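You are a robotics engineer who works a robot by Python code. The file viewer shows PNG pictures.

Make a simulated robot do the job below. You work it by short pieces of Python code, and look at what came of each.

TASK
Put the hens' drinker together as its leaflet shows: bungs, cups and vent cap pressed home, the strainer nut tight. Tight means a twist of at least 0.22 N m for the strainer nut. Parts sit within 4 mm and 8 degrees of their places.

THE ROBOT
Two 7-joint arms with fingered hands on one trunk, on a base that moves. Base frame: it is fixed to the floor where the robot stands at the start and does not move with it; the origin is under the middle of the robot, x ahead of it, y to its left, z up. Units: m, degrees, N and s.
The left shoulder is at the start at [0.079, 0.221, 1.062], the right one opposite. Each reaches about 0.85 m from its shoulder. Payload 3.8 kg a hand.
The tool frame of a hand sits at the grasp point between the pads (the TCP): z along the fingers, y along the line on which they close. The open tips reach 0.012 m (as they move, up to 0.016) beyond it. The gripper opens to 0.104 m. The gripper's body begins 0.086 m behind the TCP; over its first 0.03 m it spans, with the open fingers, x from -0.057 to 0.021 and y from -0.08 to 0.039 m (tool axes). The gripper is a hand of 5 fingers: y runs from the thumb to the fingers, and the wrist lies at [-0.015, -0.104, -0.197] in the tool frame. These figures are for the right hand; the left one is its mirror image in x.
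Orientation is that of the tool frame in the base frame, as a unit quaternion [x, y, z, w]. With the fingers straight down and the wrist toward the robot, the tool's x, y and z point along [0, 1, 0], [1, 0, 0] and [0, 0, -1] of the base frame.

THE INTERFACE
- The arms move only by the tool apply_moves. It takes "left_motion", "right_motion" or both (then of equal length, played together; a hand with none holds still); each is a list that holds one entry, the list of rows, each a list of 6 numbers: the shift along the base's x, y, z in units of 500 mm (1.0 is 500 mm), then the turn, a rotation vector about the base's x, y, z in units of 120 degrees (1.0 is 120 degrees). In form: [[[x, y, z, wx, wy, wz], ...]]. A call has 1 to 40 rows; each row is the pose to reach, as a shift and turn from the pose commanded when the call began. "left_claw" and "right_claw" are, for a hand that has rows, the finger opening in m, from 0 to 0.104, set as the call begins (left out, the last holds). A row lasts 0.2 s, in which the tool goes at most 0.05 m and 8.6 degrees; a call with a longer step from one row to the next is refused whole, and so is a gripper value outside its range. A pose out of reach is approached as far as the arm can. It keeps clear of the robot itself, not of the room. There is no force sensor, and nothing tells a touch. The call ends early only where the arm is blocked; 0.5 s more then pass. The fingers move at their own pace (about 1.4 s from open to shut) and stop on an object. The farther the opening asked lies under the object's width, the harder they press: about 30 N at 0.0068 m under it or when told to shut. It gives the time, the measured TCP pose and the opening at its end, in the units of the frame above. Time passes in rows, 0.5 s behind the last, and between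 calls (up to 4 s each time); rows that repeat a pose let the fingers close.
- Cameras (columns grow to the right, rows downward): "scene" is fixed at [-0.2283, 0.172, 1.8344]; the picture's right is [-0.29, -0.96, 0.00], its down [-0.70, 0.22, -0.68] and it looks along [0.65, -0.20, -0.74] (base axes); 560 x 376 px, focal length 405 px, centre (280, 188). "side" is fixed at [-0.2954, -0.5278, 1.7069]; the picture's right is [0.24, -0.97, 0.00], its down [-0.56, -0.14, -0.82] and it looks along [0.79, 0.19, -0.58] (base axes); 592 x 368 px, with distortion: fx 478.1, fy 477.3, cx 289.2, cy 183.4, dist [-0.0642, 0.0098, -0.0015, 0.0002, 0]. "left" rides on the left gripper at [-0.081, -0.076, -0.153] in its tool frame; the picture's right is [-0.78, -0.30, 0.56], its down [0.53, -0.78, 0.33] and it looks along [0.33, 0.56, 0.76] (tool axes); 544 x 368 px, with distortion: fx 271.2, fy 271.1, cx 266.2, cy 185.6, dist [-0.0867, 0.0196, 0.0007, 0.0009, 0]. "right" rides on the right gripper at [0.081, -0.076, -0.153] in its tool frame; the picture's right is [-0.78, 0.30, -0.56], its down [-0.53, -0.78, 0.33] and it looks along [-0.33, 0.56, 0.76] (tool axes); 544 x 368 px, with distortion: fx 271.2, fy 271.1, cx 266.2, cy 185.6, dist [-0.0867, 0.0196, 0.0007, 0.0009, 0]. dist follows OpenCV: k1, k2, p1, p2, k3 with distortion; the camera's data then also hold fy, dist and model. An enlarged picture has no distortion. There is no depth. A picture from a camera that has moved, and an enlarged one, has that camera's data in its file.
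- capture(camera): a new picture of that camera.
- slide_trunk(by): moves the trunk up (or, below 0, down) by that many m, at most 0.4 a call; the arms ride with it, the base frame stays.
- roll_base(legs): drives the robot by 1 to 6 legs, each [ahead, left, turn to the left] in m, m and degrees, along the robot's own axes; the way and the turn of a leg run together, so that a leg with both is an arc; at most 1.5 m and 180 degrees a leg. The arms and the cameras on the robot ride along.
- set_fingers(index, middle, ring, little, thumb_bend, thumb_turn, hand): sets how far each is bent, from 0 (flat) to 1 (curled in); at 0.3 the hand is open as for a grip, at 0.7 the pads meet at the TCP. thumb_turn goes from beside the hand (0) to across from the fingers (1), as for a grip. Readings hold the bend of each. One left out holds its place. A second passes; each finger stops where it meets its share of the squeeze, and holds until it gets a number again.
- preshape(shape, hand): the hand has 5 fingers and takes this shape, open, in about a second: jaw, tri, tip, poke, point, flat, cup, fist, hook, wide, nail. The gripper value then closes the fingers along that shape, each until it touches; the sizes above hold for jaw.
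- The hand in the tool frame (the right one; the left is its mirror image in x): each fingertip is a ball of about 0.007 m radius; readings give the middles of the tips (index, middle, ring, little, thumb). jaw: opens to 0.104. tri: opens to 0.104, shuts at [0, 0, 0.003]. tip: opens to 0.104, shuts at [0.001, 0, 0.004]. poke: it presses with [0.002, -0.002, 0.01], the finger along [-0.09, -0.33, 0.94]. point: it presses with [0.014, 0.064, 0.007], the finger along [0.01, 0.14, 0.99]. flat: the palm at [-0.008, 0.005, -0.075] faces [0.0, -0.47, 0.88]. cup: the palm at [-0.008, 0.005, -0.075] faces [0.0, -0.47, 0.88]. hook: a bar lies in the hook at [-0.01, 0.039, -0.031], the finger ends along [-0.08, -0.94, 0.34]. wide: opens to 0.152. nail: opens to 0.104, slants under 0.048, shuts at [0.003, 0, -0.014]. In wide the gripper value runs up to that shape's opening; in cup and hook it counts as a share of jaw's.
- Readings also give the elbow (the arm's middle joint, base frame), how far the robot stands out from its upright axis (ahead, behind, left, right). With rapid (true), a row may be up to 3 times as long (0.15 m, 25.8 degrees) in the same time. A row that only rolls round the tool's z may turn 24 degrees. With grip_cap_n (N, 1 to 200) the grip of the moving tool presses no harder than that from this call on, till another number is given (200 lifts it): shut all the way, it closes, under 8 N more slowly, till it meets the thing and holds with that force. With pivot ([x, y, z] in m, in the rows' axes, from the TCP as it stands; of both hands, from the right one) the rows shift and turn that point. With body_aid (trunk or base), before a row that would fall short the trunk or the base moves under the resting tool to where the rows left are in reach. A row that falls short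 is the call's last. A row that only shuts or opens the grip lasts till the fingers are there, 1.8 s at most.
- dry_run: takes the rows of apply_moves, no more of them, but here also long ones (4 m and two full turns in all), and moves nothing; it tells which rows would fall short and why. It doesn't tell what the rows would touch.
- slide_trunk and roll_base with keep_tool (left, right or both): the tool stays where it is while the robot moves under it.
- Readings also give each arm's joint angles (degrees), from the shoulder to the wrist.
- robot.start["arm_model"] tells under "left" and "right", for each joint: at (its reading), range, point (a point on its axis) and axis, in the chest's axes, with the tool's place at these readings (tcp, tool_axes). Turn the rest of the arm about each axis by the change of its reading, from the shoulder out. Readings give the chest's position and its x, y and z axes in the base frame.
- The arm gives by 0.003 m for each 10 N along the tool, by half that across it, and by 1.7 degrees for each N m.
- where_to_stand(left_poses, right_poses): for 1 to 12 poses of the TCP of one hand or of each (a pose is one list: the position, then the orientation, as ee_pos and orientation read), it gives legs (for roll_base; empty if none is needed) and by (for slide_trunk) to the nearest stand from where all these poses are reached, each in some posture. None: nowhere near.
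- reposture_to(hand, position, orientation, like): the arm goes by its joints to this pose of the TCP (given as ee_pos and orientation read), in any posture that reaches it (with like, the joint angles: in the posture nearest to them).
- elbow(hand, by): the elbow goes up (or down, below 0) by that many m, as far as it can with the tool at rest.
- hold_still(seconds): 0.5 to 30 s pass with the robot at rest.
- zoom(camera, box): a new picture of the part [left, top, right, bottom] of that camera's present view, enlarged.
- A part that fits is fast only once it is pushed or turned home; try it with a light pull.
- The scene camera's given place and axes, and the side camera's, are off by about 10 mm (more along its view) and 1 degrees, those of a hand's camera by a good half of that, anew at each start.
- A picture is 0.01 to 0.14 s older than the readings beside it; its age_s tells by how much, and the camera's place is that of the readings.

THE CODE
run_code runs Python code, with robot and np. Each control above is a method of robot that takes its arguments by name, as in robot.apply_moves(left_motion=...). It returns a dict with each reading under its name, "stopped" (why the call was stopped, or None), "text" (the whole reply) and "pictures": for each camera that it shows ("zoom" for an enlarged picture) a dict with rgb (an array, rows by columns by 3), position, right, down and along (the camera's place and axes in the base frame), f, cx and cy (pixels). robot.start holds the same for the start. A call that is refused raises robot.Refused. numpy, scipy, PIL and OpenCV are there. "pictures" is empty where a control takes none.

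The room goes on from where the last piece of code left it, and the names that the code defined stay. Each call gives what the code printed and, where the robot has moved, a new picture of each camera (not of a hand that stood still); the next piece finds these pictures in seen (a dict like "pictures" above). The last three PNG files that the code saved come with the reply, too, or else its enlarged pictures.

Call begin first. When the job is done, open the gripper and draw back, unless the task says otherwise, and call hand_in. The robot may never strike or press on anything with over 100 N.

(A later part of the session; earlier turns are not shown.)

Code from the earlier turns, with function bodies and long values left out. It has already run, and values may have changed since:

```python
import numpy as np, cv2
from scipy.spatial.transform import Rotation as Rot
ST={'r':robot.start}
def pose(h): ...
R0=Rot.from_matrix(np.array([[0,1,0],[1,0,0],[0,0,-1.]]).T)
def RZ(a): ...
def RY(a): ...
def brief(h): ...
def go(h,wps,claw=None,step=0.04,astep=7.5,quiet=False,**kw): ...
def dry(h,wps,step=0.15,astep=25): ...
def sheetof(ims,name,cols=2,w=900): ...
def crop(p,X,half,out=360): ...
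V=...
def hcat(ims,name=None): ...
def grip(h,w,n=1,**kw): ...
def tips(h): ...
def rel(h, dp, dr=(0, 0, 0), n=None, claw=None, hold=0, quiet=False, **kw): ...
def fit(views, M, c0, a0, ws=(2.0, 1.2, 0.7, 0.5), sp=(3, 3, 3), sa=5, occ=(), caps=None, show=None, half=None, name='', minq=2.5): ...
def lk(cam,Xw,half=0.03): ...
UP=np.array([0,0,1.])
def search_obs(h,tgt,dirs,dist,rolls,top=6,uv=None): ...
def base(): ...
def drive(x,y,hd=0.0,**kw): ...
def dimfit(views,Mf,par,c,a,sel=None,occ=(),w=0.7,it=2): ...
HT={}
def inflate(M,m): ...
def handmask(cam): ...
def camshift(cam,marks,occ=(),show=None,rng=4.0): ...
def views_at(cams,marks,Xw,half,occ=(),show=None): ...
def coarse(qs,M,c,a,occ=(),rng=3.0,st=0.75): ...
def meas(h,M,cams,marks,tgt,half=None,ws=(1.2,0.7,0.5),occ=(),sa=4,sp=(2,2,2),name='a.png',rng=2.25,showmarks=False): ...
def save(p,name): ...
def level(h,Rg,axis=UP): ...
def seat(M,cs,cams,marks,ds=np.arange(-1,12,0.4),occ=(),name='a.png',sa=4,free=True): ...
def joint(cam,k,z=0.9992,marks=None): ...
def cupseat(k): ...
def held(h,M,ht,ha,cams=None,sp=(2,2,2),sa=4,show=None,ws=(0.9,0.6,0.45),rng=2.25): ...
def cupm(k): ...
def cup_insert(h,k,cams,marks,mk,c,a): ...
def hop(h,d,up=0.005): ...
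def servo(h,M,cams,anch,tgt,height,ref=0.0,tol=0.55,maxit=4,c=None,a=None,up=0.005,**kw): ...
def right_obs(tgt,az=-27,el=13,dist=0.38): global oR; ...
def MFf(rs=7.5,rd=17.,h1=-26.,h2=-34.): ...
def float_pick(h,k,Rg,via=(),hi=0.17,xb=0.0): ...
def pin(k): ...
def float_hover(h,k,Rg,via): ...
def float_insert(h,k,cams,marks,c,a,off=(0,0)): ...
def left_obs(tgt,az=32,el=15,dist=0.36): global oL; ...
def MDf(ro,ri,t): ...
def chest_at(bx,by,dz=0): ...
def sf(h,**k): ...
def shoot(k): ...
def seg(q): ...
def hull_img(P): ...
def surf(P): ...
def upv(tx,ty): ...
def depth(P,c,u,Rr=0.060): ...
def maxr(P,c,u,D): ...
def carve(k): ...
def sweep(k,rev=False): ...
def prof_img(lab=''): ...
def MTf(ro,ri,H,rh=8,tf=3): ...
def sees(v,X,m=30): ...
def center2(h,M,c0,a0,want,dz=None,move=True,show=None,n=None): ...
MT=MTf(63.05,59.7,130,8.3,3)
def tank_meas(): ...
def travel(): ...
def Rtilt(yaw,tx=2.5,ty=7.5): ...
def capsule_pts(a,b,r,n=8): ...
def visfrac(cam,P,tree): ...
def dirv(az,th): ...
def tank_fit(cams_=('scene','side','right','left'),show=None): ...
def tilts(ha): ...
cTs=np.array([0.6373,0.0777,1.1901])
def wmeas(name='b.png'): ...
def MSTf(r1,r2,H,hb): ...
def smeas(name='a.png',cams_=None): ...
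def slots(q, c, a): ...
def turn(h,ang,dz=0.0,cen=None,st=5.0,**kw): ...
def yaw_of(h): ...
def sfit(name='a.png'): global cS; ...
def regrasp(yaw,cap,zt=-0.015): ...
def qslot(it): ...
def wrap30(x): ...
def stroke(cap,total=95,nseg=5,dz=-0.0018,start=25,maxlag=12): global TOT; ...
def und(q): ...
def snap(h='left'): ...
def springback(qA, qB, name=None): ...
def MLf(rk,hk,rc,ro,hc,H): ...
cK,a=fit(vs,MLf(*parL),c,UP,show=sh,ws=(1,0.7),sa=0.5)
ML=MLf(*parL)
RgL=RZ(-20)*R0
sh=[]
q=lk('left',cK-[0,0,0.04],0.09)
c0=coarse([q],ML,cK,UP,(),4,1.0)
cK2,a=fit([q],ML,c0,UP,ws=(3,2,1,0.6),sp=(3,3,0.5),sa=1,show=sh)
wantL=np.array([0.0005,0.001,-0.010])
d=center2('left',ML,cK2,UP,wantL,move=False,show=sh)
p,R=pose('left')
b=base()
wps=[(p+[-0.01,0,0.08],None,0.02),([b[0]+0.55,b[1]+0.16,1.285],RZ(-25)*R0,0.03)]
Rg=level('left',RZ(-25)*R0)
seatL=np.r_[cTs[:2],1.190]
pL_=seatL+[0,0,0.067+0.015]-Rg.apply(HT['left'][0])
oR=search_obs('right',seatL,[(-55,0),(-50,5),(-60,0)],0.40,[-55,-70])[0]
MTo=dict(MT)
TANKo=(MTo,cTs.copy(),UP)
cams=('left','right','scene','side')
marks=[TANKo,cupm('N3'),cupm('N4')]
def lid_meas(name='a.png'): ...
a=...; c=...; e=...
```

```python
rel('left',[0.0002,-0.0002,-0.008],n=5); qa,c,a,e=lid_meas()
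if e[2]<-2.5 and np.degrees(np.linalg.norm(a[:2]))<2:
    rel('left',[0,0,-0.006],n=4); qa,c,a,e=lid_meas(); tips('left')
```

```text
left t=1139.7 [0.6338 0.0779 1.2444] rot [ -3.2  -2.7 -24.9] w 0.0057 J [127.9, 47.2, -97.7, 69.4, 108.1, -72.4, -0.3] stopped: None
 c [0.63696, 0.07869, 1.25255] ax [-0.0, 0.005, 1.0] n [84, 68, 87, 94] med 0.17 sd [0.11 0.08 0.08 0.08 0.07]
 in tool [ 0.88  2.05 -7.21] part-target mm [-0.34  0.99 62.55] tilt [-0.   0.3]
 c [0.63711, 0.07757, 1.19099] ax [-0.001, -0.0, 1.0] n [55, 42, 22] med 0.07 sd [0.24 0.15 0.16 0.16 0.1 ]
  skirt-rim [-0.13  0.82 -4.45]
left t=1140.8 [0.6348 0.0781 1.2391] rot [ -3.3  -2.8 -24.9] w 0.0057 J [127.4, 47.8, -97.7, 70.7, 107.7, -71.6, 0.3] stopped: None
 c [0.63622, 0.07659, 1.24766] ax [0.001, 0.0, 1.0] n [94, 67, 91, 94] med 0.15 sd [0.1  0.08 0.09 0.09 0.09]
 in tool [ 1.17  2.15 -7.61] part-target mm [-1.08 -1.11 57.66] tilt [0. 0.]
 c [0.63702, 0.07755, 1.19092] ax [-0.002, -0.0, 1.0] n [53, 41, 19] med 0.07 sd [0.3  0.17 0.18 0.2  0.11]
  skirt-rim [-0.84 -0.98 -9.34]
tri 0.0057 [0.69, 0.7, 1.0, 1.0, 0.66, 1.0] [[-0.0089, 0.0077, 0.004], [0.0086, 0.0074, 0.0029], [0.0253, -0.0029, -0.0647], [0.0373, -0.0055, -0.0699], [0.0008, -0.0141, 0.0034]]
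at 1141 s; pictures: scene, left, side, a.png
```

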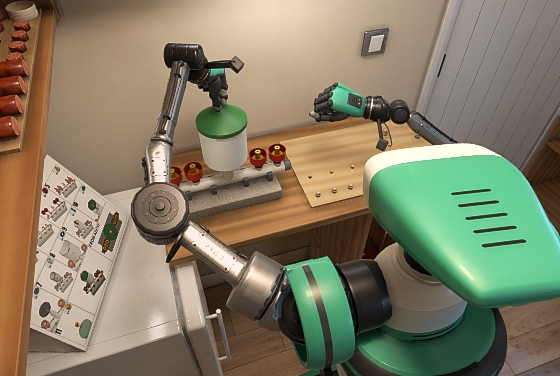

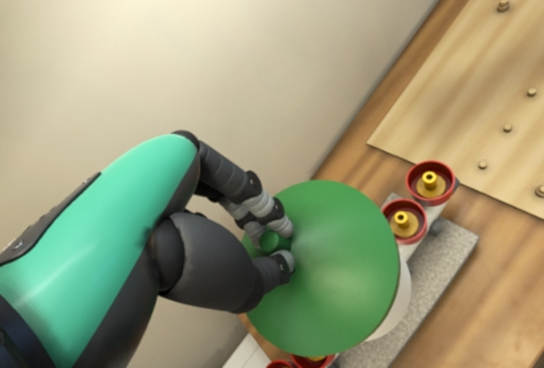

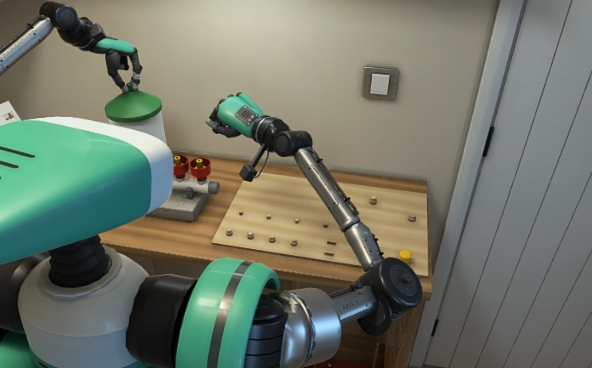

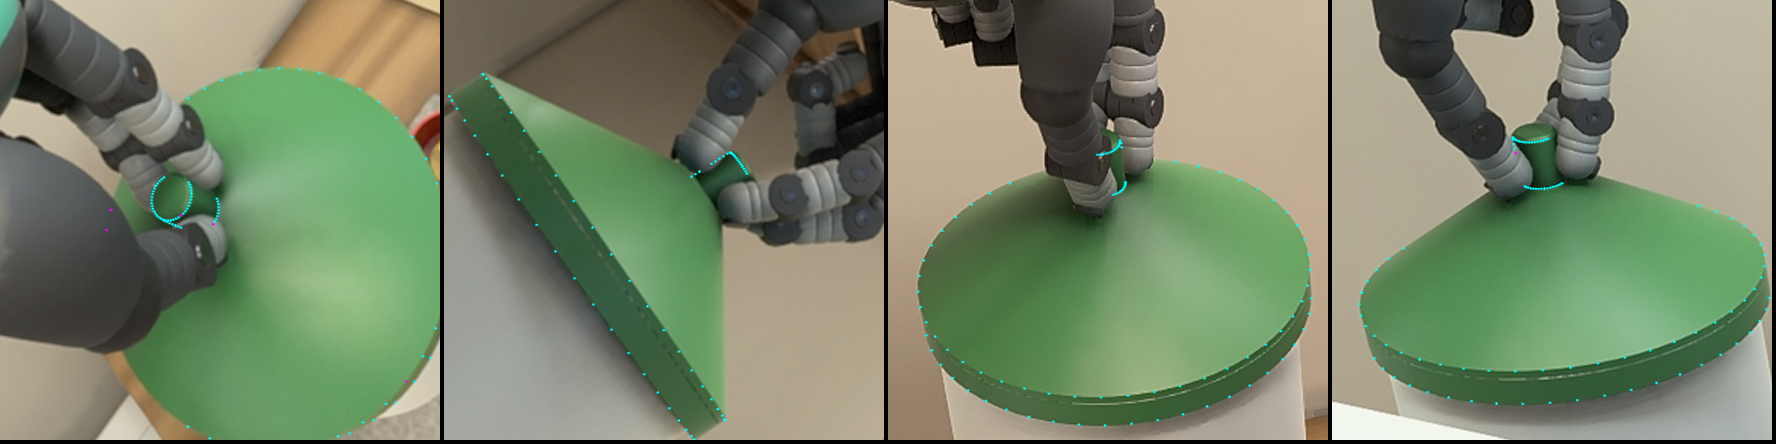

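```python
rel('left',[0.0004,0.0005,-0.003],n=3); qa,c,a,e=lid_meas()
rel('left',[0,0,0.003],n=2,quiet=True); grip('left',0.036,n=2); rel('left',[0,0,0.045],n=4)
cKs,a=seat(ML,np.r_[cTs[:2],1.248],cams,marks,ds=np.arange(-3,4,0.4))
cVC=np.array([0.550,-0.609,0.935])
vs=[v for v in V if sees(v,cVC,60)]; print(len(vs))
sheetof([crop(v,cVC-[0,0,0.012],0.028,440) for v in vs][:8],'b.png',4,440)
```

```text
left t=1141.6 [0.6351 0.0784 1.239 ] rot [ -3.3  -2.8 -25. ] w 0.0044 J [127.2, 47.8, -97.6, 70.4, 107.7, -71.5, 0.1] stopped: None
 c [0.63665, 0.07712, 1.24754] ax [0.001, 0.001, 1.0] n [94, 66, 90, 96] med 0.16 sd [0.09 0.08 0.07 0.07 0.07]
 in tool [ 1.23  2.11 -7.63] part-target mm [-0.65 -0.58 57.54] tilt [0.  0.1]
 c [0.63724, 0.0776, 1.19088] ax [-0.001, 0.0, 1.0] n [51, 40, 20] med 0.07 sd [0.21 0.15 0.17 0.17 0.1 ]
  skirt-rim [-0.65 -0.54 -9.46]
left t=1145.2 [0.6331 0.0782 1.2833] rot [ -3.1  -2.6 -25. ] w 0.0372 J [129.4, 43.2, -94.9, 62.2, 108.4, -77.4, -2.2] stopped: None
 scan best -0.20 mm, score 1.27 (median 0.90)
 c [0.63679, 0.07743, 1.24762] ax [0.001, 0.001, 1.0] n [146, 89, 142, 129] med 0.14 sd [0.06 0.05 0.06 0.07 0.06]
  off seat mm [-0.51 -0.27 -0.38] tilt [0.  0.1]
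7
at 1145 s; pictures: scene, left, side, a.png, b.png
```

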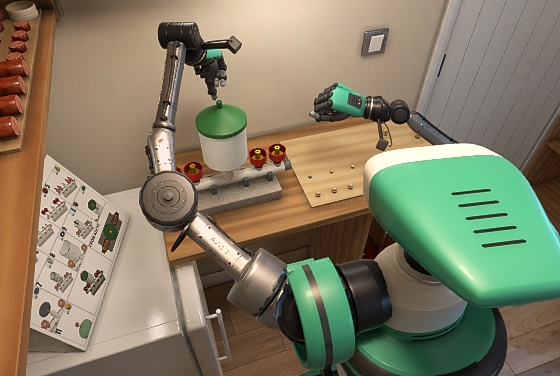

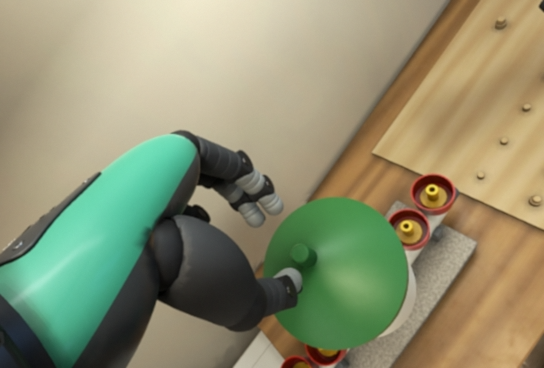

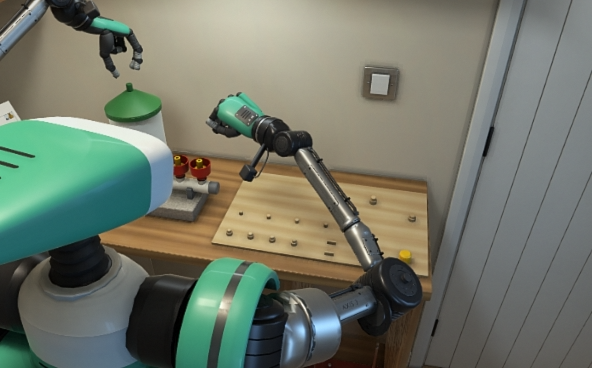

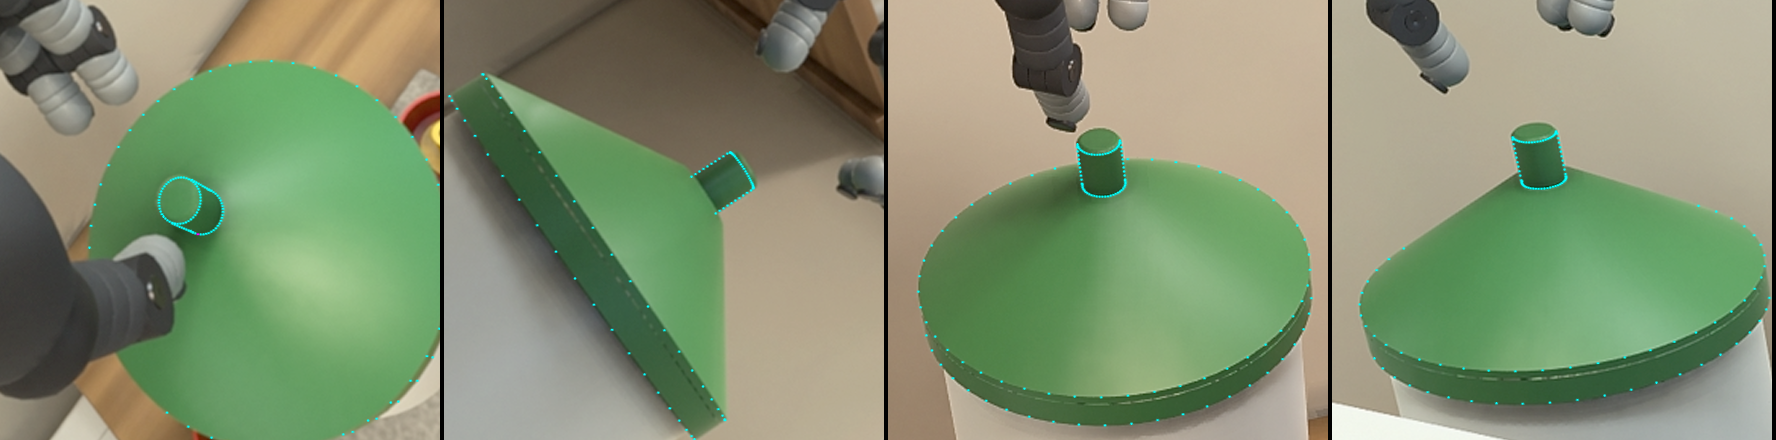

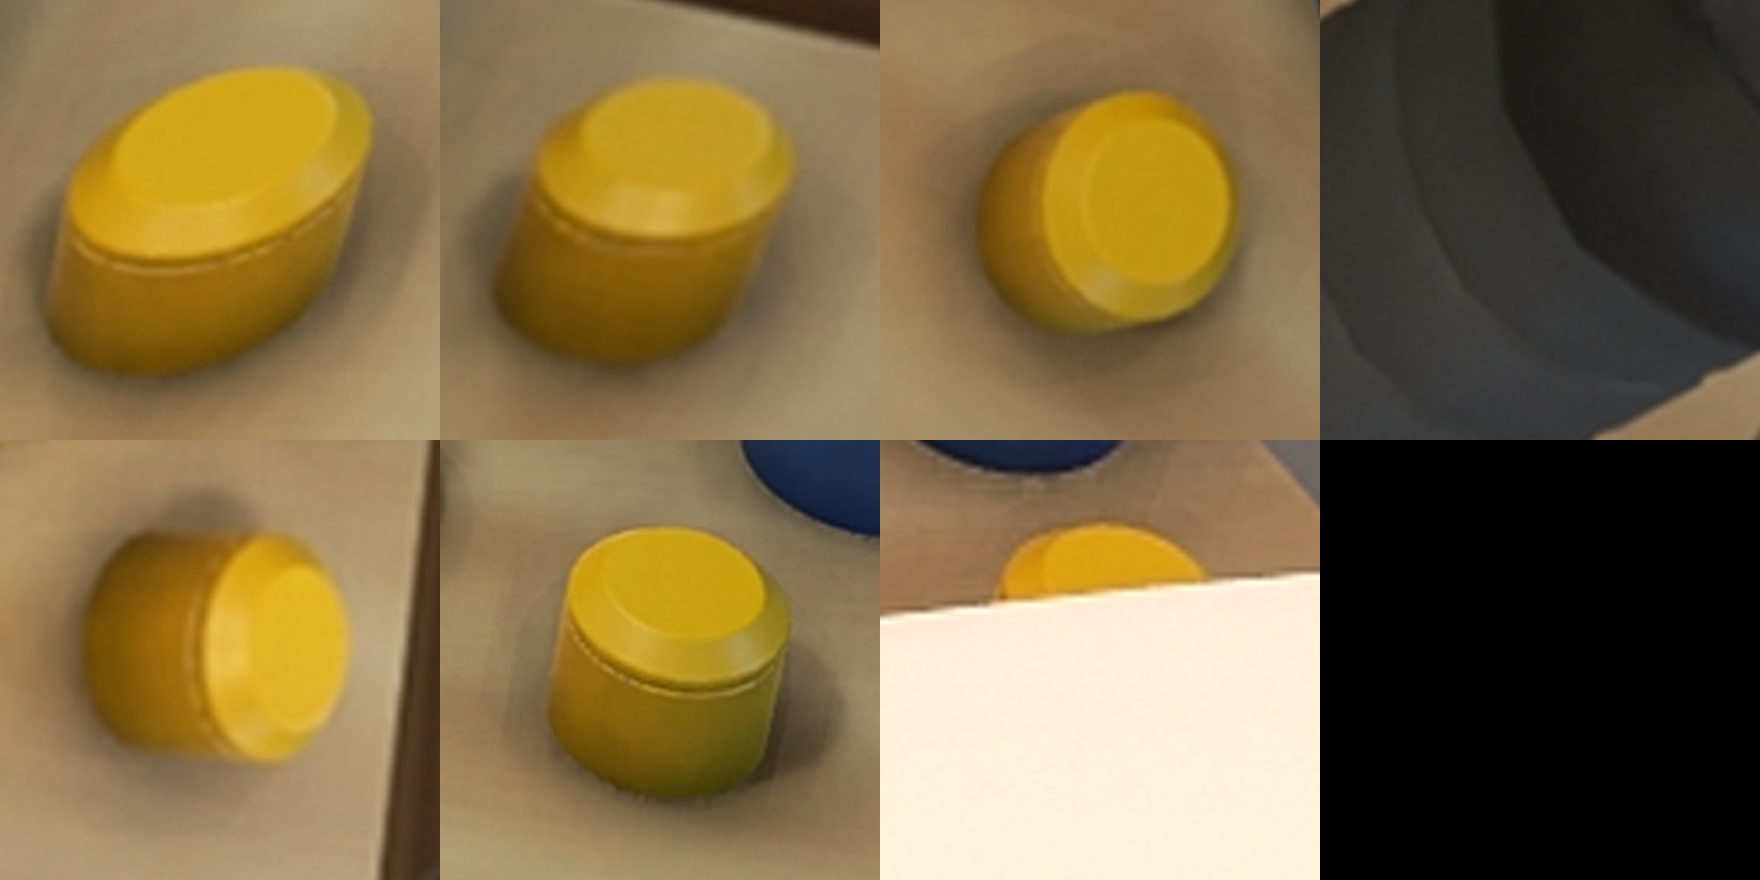

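```python
def MVf(rt,ro,h1,H): return dict(prof=[(0,0),(rt,0),(ro,-h1),(ro,-H),(0,-H)],edges=[('c',rt,0),('c',ro,-h1),('s',ro,-H+1,ro,-h1-1),('c',ro-0.3,-H+0.4)],half=0.026,mid=-12,gain=1.0,ns=8)
vs2=[vs[i] for i in (0,1,2,4,5)]; parV=[10,13.7,4.3,25]; sh=[]
c,a=fit(vs2,MVf(*parV),cVC,UP,ws=(2.5,1.5,0.8),sa=0.5); parV,c=dimfit(vs2,MVf,parV,c,UP,w=1.2); parV,c=dimfit(vs2,MVf,parV,c,UP,w=0.7); cVC=c
MV=MVf(*parV)
go('right',[(oR[4]+[-0.03,-0.06,0.0],oR[5]),([0.47,-0.33,1.2],RZ(40)*RY(-25)*R0)],quiet=True)
travel(); grip('left',0.044,grip_cap_n=10); drive(0.03,-0.58)
RgV=RZ(-25)*R0; wantV=np.array([0.0005,0.001,-0.011])
wps=[(cVC+[0,0.03,0.16],RgV),(cVC+[0,0,0.03],RgV,0.025)]
dry('left',wps+[(cVC-[0,0,0.011],RgV)]); go('left',wps)
center2('left',MV,cVC,UP,wantV,dz=-0.02); center2('left',MV,cVC,UP,wantV); sh=[]
d=center2('left',MV,cVC,UP,wantV,move=False,show=sh)
if np.abs(d).max()>0.0008: rel('left',d*0.7,n=1)
grip('left',0.0,grip_cap_n=10,n=2); tips('left')
rel('left',[0,0,0.025],n=4); tips('left')
HT['left']=held('left',MV,wantV,[0,0,-1],show=sh,ws=(2,1,0.6),rng=3,sa=6); hcat([s['rgb'] for s in sh],'a.png')
```

```text
c [0.55217, -0.6103, 0.93464] ax [0.004, -0.008, 1.0] n [124, 119, 127, 118, 121] med 0.17 sd [0.06 0.08 0.08 0.25 0.24]
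dims [10.0601 13.6014  4.1174 25.0464] c [ 0.5521 -0.6102  0.9346] med 0.16306671460152508
dims [10.0609 13.5994  4.1233 25.0552] c [ 0.5521 -0.6102  0.9346] med 0.1597669303732877
base [0.0399, -0.5844, 0.7] None L [0.4947, -0.4065, 1.2411] R [0.4789, -0.8757, 1.1617]
every row is in reach
left fingertips at the last pose, as now bent (base frame): [[0.574, -0.633, 0.919], [0.581, -0.617, 0.919], [0.556, -0.587, 0.979], [0.559, -0.576, 0.985], [0.525, -0.6, 0.92]]
left t=1158.8 [ 0.5543 -0.6139  0.9658] rot [  0.3  -0.2 -25.1] w 0.0432 J [115.7, 23.3, -115.2, 102.4, 69.3, -48.9, 65.3] stopped: None
 c [0.55108, -0.61125, 0.93378] ax [0.009, 0.007, 1.0] n [127] med 0.15 sd [0.17 0.09 0.28 0.4  0.4 ]
  in tool [ 1.1949 -4.1644 32.3642] need [ -4.2579   3.0188 -43.3631]
left t=1160.1 [ 0.5477 -0.6106  0.945 ] rot [  0.3  -0.2 -25.2] w 0.0432 J [113.5, 23.7, -116.3, 103.7, 65.1, -48.2, 68.2] stopped: None
 c [0.55138, -0.61081, 0.9364] ax [0.006, 0.008, 1.0] n [128] med 0.13 sd [0.17 0.11 0.26 0.32 0.34]
  in tool [0.6587 3.8593 7.0042] need [  2.7072  -1.0055 -18.0003]
left t=1161.2 [ 0.551  -0.6102  0.9243] rot [  0.3   0.  -25.1] w 0.0432 J [111.2, 23.0, -117.0, 102.4, 62.5, -47.2, 69.2] stopped: None
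 c [0.55127, -0.60987, 0.93468] ax [0.012, 0.009, 1.0] n [126] med 0.14 sd [0.19 0.11 0.26 0.36 0.41]
  in tool [ 0.5041  1.8239 -9.6956] need [ 0.7486 -0.3414 -1.3051]
left t=1161.6 [ 0.5508 -0.6103  0.9239] rot [  0.3  -0.2 -25.1] w 0.0432 J [111.1, 23.0, -117.0, 102.4, 62.3, -47.2, 69.3] stopped: None
tri 0.019 [0.63, 0.63, 0.97, 0.98, 0.62, 1.0] [[-0.0082, 0.0167, 0.004], [0.0091, 0.0158, 0.004], [0.0249, -0.0068, -0.0582], [0.036, -0.0087, -0.0637], [-0.001, -0.019, 0.0032]]
left t=1164.6 [ 0.5508 -0.6111  0.949 ] rot [  0.3  -0.2 -25.1] w 0.0185 J [113.2, 23.9, -115.2, 103.1, 65.9, -48.9, 66.8] stopped: None
tri 0.0185 [0.64, 0.63, 1.0, 1.0, 0.62, 1.0] [[-0.0096, 0.0147, 0.0041], [0.0085, 0.0157, 0.0034], [0.0255, -0.0045, -0.0656], [0.0378, -0.0052, -0.0709], [0.0006, -0.0202, 0.0025]]
 c [0.55141, -0.60964, 0.96017] ax [0.023, 0.02, 1.0] n [115] med 0.15 sd [0.35 0.19 0.59 0.49 0.48]
  in tool mm [  0.87   0.14 -11.13] [ 0.0331  0.0119 -0.9994]
at 1165 s; pictures: scene, right, left, side, a.png
```

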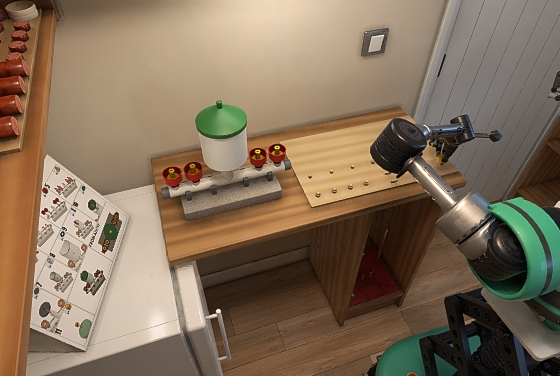

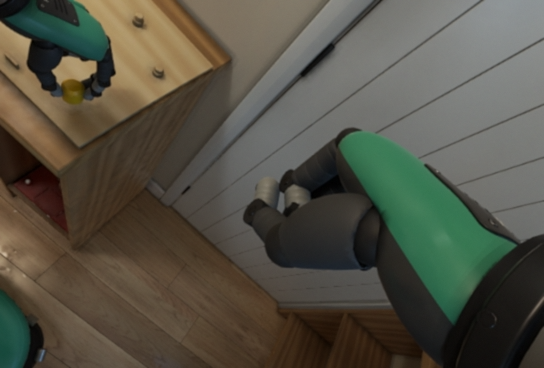

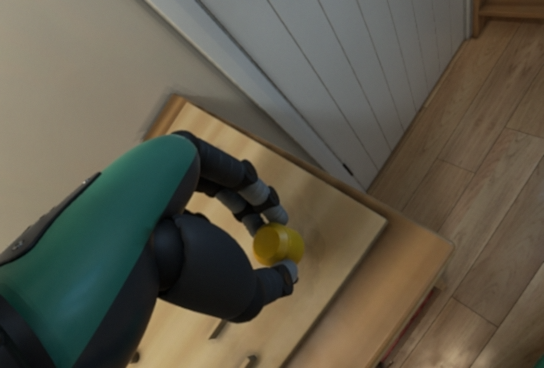

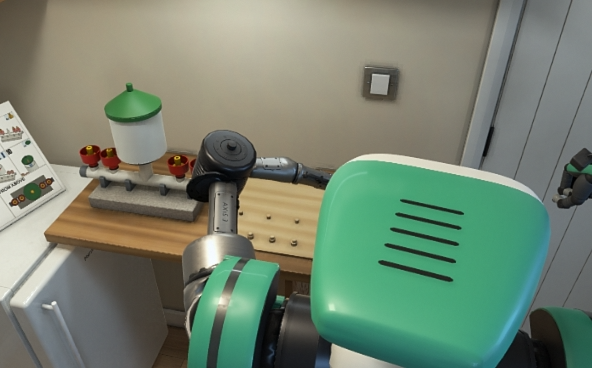

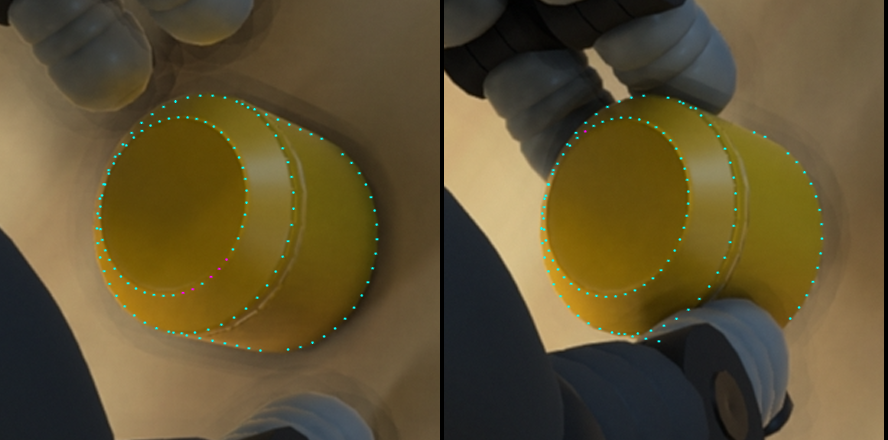

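```python
p,R=pose('left'); b=base(); Rg=level('left',RZ(-25)*R0)
go('left',[(p+[0.01,0.01,0.08],None,0.02),([b[0]+0.53,b[1]+0.16,1.30],Rg,0.035)]); tips('left'); drive(0.03,-0.17)
HT['left']=held('left',MV,*HT['left'],ws=(2,1,0.6),rng=3,sa=6)
K_=cKs.copy(); Rg=level('left',RZ(-25)*R0); pV=K_+[0,0,0.025+0.014]-Rg.apply(HT['left'][0])
go('left',[(pV+[0,0,0.02],Rg,0.015),(pV,Rg,0.006)]); print(ST['r']['left_elbow'])
oR=search_obs('right',K_,[(-60,-2),(-55,0)],0.39,[-55,-70])[0]
go('right',[([0.47,-0.33,1.22],RZ(40)*RY(-25)*R0),(oR[4]+[-0.02,-0.04,0.0],oR[5]),(oR[4],oR[5],0.02)])
MK=dict(prof=[(0,0),(7.2,0),(7.2,-17.6),(0,-17.6)],edges=[('s',7.25,-16.5,7.25,-2),('c',7.05,-1.0),('c',7.25,-17.6)],half=0.02,gain=1.3)
KNOB=(MK,K_.copy(),UP); LID=(ML,K_.copy(),UP)
cams=('left','right','scene','side'); marks=[KNOB,LID]; VERB=True
qa,c,a=meas('left',MV,cams,marks,K_,rng=3,showmarks=True); print('cap-knob',((c-a*0.025-K_)*1000).round(2)); VERB=False
```

```text
left t=1168.1 [ 0.5691 -0.4221  1.3   ] rot [  1.4  -0.6 -24.6] w 0.0185 J [137.3, 42.0, -96.0, 81.3, 106.0, -80.4, 16.4] stopped: None
tri 0.0185 [0.64, 0.63, 1.0, 1.0, 0.61, 1.0] [[-0.0096, 0.0147, 0.0041], [0.0081, 0.0161, 0.0039], [0.0255, -0.0045, -0.0656], [0.0374, -0.0062, -0.0707], [0.0006, -0.0202, 0.0025]]
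base [0.0266, -0.1721, 0.4] None L [0.5617, -0.0133, 1.3007] R [0.4682, -0.4671, 1.1616]
 c [0.56115, -0.01173, 1.3118] ax [-0.001, 0.005, 1.0] n [117] med 0.13 sd [0.38 0.2  0.6  0.42 0.51]
  in tool mm [  0.89   0.2  -11.35] [ 0.0353  0.0095 -0.9993]
left t=1174.2 [0.6356 0.0769 1.2748] rot [  2.   -1.1 -24.9] w 0.0184 J [130.1, 41.0, -96.5, 62.5, 105.5, -78.5, -2.6] stopped: None
[0.2633, 0.2163, 1.3179]
0 m41 az-60 el-2 roll-55 [ 0.5971 -0.1512  1.2443] [ 64.  31. -34. 103.  85. -38. -38.] zmin 1.200 near 0.211 elbow [ 0.31 -0.53  1.07] turn 81
1 m40 az-60 el-2 roll-70 [ 0.5934 -0.1499  1.2648] [ 67.  31. -35. 104.  83. -39. -47.] zmin 1.219 near 0.211 elbow [ 0.31 -0.53  1.08] turn 89
2 m34 az-55 el0 roll-55 [ 0.5773 -0.1469  1.2519] [ 70.  37. -42. 110.  72. -35. -17.] zmin 1.209 near 0.211 elbow [ 0.3  -0.55  1.1 ] turn 76
3 m33 az-55 el0 roll-70 [ 0.5742 -0.1447  1.2724] [ 75.  38. -44. 111.  71. -36. -26.] zmin 1.228 near 0.211 elbow [ 0.31 -0.56  1.12] turn 85
right t=1177.8 [ 0.5975 -0.1513  1.2425] rot [ 11.  -62.1  66. ] w 0.0956 J [68.4, 36.1, -41.4, 102.9, 90.7, -32.2, -37.7] stopped: None
 shift left [ 0. -0.  0.] n [23, 62] med 0.22
 shift right [ 4.26  0.09 -0.66] n [71, 118] med 0.11
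 shift scene [0.38 0.05 0.51] n [72, 142] med 0.08
 shift side [ 0.24 -0.    0.53] n [73, 126] med 0.13
 c [0.63802, 0.0779, 1.28398] ax [-0.008, -0.022, 1.0] n [100, 70, 52, 93] med 0.14 sd [0.1  0.09 0.06 0.3  0.29]
 in tool [ 1.75  1.26 -9.15] part-target mm [ 1.23  0.47 36.36] tilt [-0.5 -1.2]
cap-knob [ 1.43  1.01 11.37]
at 1178 s; pictures: scene, right, left, side, a.png
```

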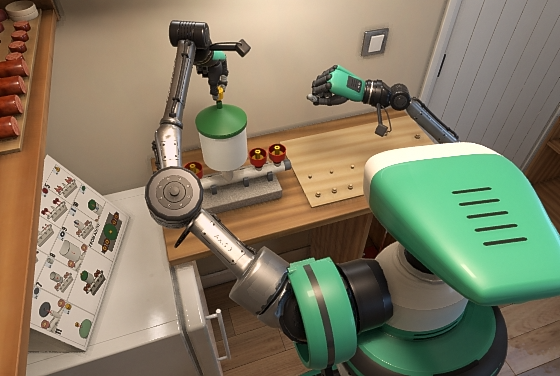

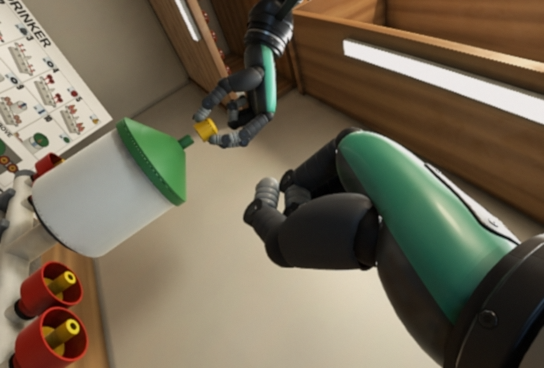

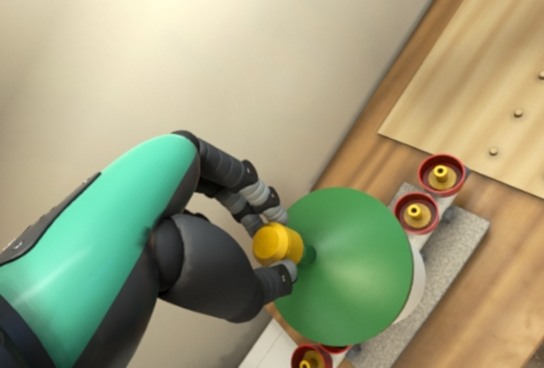

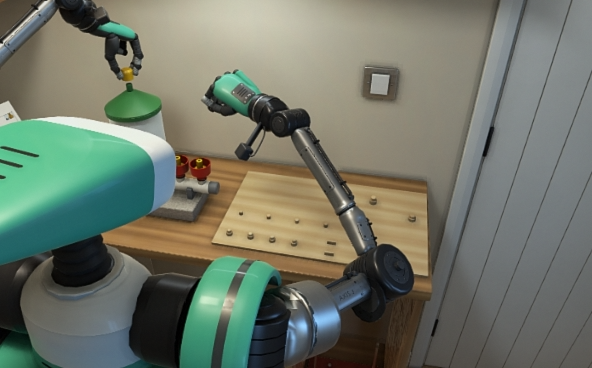

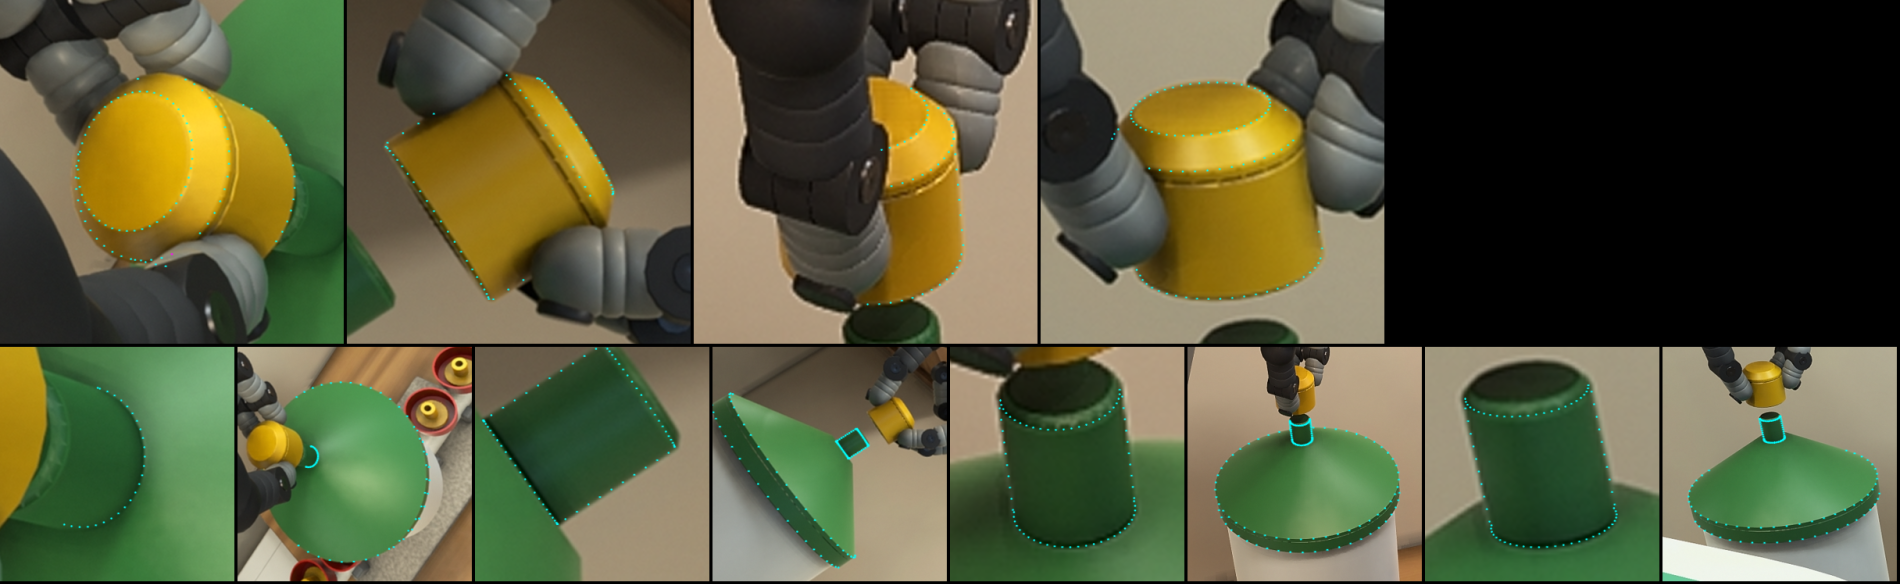

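```python
cams=('right','scene','side')
qa,c,a=meas('left',MV,cams,marks,K_,rng=2.25)
p,R=pose('left'); dR=Rot.align_vectors([UP],[a])[0]; d=(K_+[0,0,0.004])+dR.apply(p-(c-a*0.025))-p
rel('left',d,dR.as_rotvec(degrees=True),n=3)
qa,c,a=meas('left',MV,cams,marks,K_,rng=2.25)
c,a,e=servo('left',MV,cams,marks,K_,3.5,ref=-25,maxit=4,tol=0.45,c=c,a=a)
```

```text
c [0.63794, 0.07757, 1.28398] ax [-0.008, -0.029, 1.0] n [69, 53, 93] med 0.12 sd [0.12 0.12 0.06 0.32 0.34]
 in tool [ 2.06  2.   -8.79] part-target mm [ 1.15  0.14 36.36] tilt [-0.5 -1.7]
left t=1178.8 [0.6348 0.0761 1.2683] rot [  0.3  -0.8 -24.9] w 0.0185 J [129.0, 42.0, -96.0, 63.3, 106.2, -77.8, -2.0] stopped: None
 c [0.63768, 0.07732, 1.27741] ax [0.007, -0.002, 1.0] n [70, 52, 93] med 0.11 sd [0.12 0.11 0.06 0.31 0.31]
 in tool [ 2.4   2.21 -9.07] part-target mm [ 0.89 -0.1  29.8 ] tilt [ 0.4 -0.1]
 c [0.63683, 0.07812, 1.27574] ax [-0.004, 0.003, 1.0] n [72, 51, 93] med 0.11 sd [0.13 0.12 0.06 0.31 0.32]
 in tool [ 3.04  0.75 -8.6 ] part-target mm [ 0.04  0.69 28.12] tilt [-0.2  0.1]
 c [0.63698, 0.07757, 1.27588] ax [-0.003, -0.002, 1.0] n [72, 52, 93] med 0.12 sd [0.12 0.12 0.06 0.3  0.33]
 in tool [ 2.85  0.68 -8.45] part-target mm [ 0.19  0.15 28.27] tilt [-0.2 -0.1]
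  servo error [ 0.27  0.21 -0.23]
at 1181 s; pictures: scene, left, side, a.png
```

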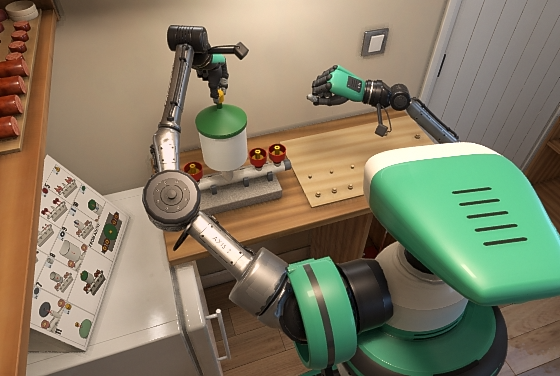

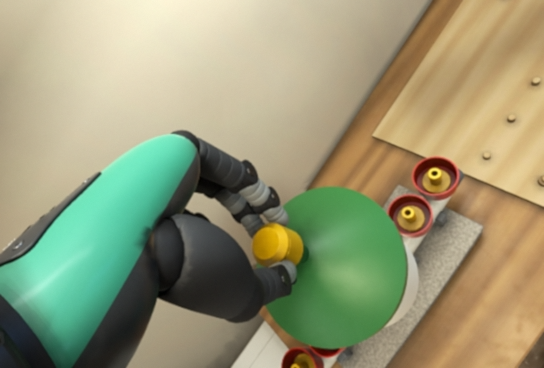

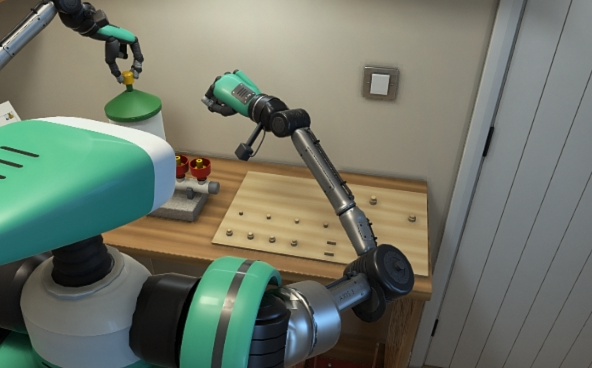

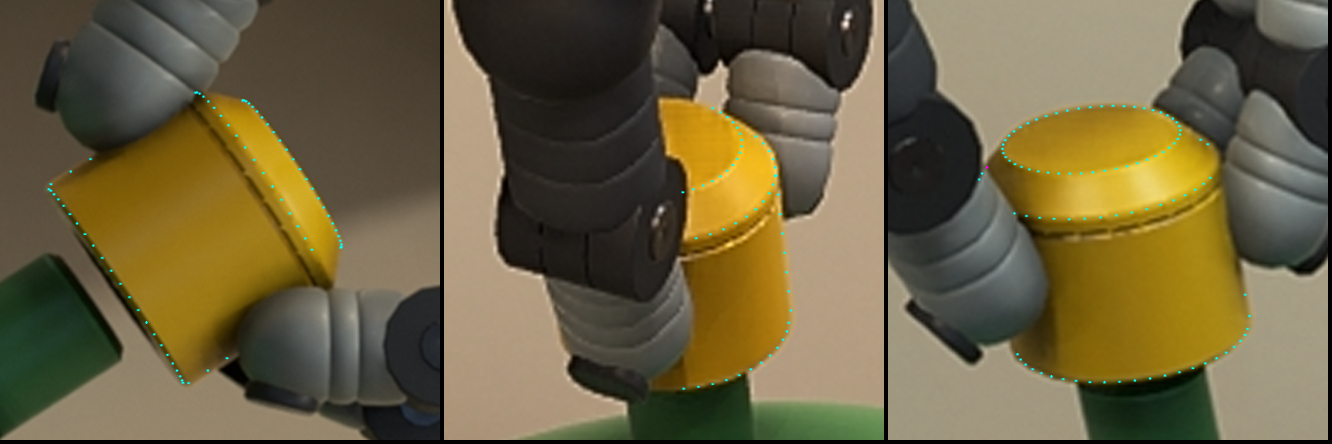

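```python
marks=[LID]; zp=c[2]
for dz in (0.008,0.005,0.004,0.004):
    rel('left',[0,0,-dz],n=4,quiet=True); qa,c,a=meas('left',MV,cams,marks,K_,rng=3); print('   moved %.1f of %.1f'%((zp-c[2])*1000,dz*1000),'tcp',pose('left')[0])
    stop=zp-c[2]<dz-0.002 or np.degrees(np.linalg.norm(a[:2]))>4; zp=c[2]
    if stop: break
tips('left')
```

```text
c [0.63736, 0.07735, 1.26849] ax [0.027, 0.004, 1.0] n [64, 52, 92] med 0.10 sd [0.14 0.1  0.06 0.32 0.32]
 in tool [  1.96   1.98 -10.45] part-target mm [ 0.57 -0.07 20.87] tilt [1.5 0.2]
   moved 7.4 of 8.0 tcp [0.6349 0.0764 1.258 ]
 shift right [ 0.33  0.52 -0.43] n [65] med 0.26
 c [0.6387, 0.07668, 1.26228] ax [0.11, -0.027, 0.994] n [49, 46, 76] med 0.12 sd [0.16 0.11 0.09 0.39 0.36]
 in tool [ 2.47  3.87 -9.61] part-target mm [ 1.91 -0.74 14.66] tilt [ 6.3 -1.6]
   moved 6.2 of 5.0 tcp [0.6343 0.0761 1.2526]
tri 0.0145 [0.67, 0.65, 1.0, 1.0, 0.64, 1.0] [[-0.0078, 0.0118, 0.0029], [0.009, 0.0134, 0.004], [0.0246, -0.0039, -0.0648], [0.0366, -0.0058, -0.0713], [0.0018, -0.0153, 0.0026]]
at 1183 s; pictures: scene, left, side, a.png
```

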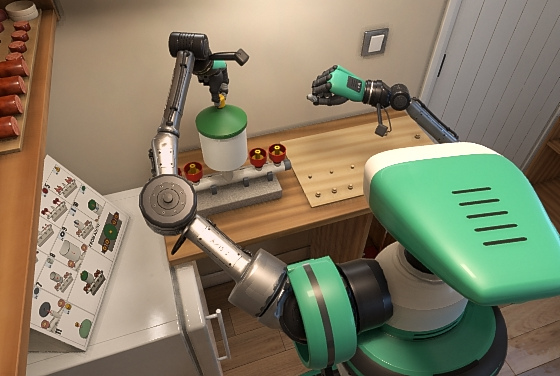

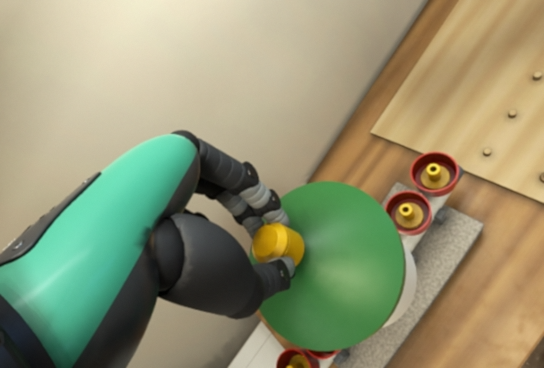

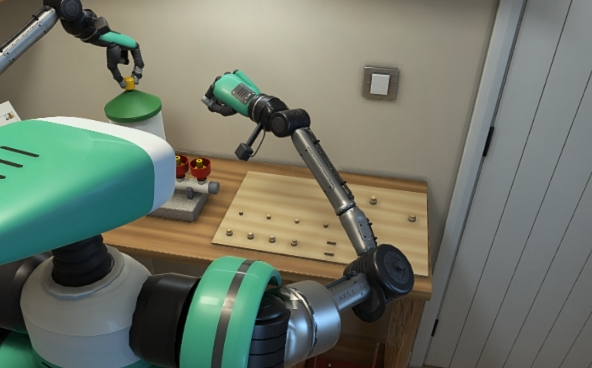

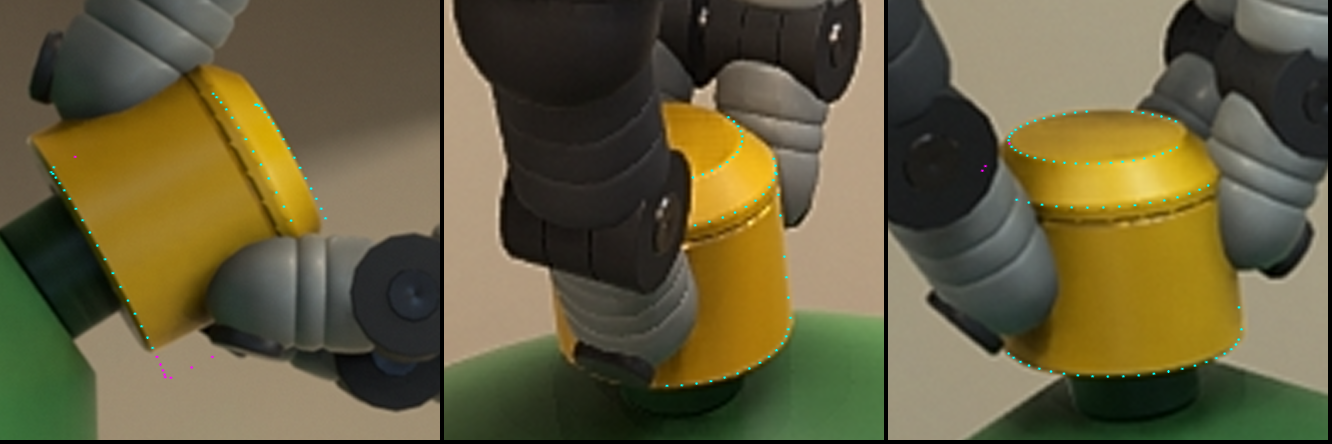

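```python
camshift.__defaults__=((),None,6.4)
VERB=True; marks=[LID,TANKo]
qa,c,a=meas('left',MV,cams,marks,K_,rng=3,sa=8); VERB=False
sh=[]; held('left',MV,[0.001,0.001,-0.011],HT['left'][1],show=sh,ws=(2,1,0.6),rng=3,sa=8); brief('left')
```

```text
shift right [ 3.42 -1.09 -0.39] n [78, 59] med 0.36
 shift scene [0.59 0.04 0.75] n [73, 53] med 0.30
 shift side [0.45 0.15 0.92] n [81, 20] med 0.12
 c [0.63799, 0.07639, 1.26254] ax [0.11, -0.021, 0.994] n [58, 50, 81] med 0.09 sd [0.13 0.12 0.07 0.31 0.31]
 in tool [ 1.9   3.35 -9.89] part-target mm [ 1.19 -1.04 14.93] tilt [ 6.3 -1.2]
 c [0.63524, 0.07623, 1.26162] ax [0.112, -0.007, 0.994] n [86] med 0.09 sd [0.36 0.18 0.54 0.51 0.52]
  in tool mm [  1.27   1.91 -10.45] [ 0.0481  0.119  -0.9917]
left t=1183.4 [0.6343 0.0761 1.2526] rot [  0.3  -0.8 -24.9] w 0.0145 J [127.5, 43.9, -95.5, 66.6, 105.0, -76.4, -0.7] stopped: None
at 1183 s; pictures: a.png
```

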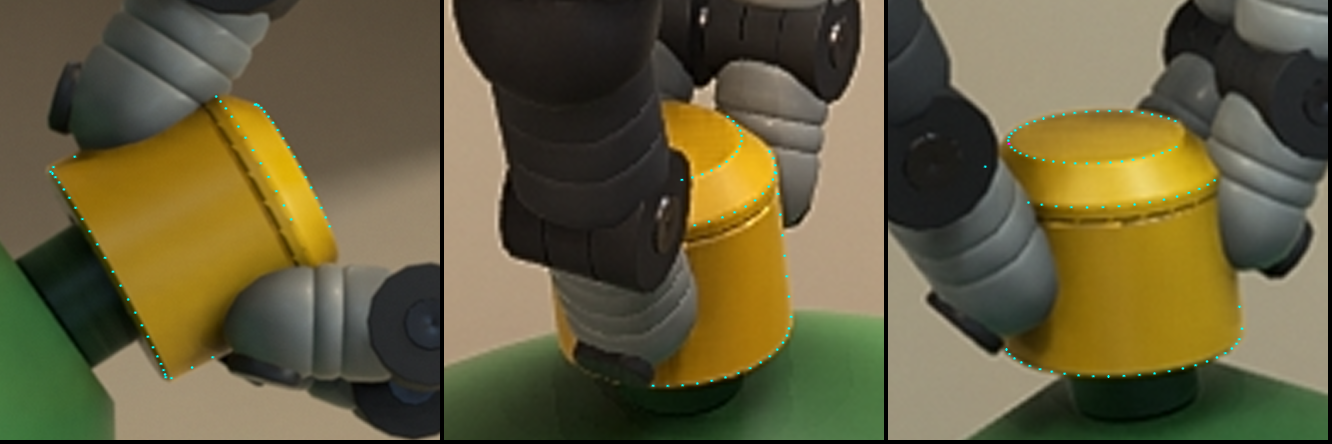

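```python
grip('left',0.044,n=2); rel('left',[0,0,0.04],n=4)
def capfit(name='a.png',z0=None,ds=np.arange(-8,8,0.5)):
    global cV,K_,LID
    qs=views_at(('right','scene','side'),[TANKo,cupm('N3'),cupm('N4')],K_-[0,0,0.035],0.085)
    k,ak=fit(qs,ML,K_,UP,ws=(1.8,1.0,0.5),occ=[(inflate(MV,2),cV,UP)],sa=1); K_=k; LID=(ML,k.copy(),ak)
    c,a=seat(MV,np.r_[K_[:2],z0 or cV[2]],('right','scene','side'),[LID],ds=ds,name=name,sa=8); cV=c
    print('  cap top over knob top mm %.2f'%((c[2]-K_[2])*1000)); return c,a
cV=c.copy(); c,a=capfit()
```

```text
left t=1186.5 [0.6349 0.0745 1.2938] rot [  0.3  -0.8 -24.9] w 0.0423 J [130.9, 38.7, -95.5, 57.6, 107.3, -80.8, -3.8] stopped: None
 c [0.63557, 0.07689, 1.24783] ax [0.001, -0.0, 1.0] n [73, 68, 66] med 0.12 sd [0.15 0.11 0.1  0.07 0.09]
 shift right [ 1.91  0.13 -0.43] n [76] med 0.48
 scan best -7.00 mm, score 1.28 (median 0.32)
 c [0.63584, 0.07713, 1.25506] ax [0.022, 0.006, 1.0] n [70, 122, 119] med 0.11 sd [0.12 0.08 0.06 0.27 0.29]
  off seat mm [ 0.27  0.24 -7.48] tilt [1.3 0.3]
  cap top over knob top mm 7.23
at 1186 s; pictures: scene, left, side, a.png
```

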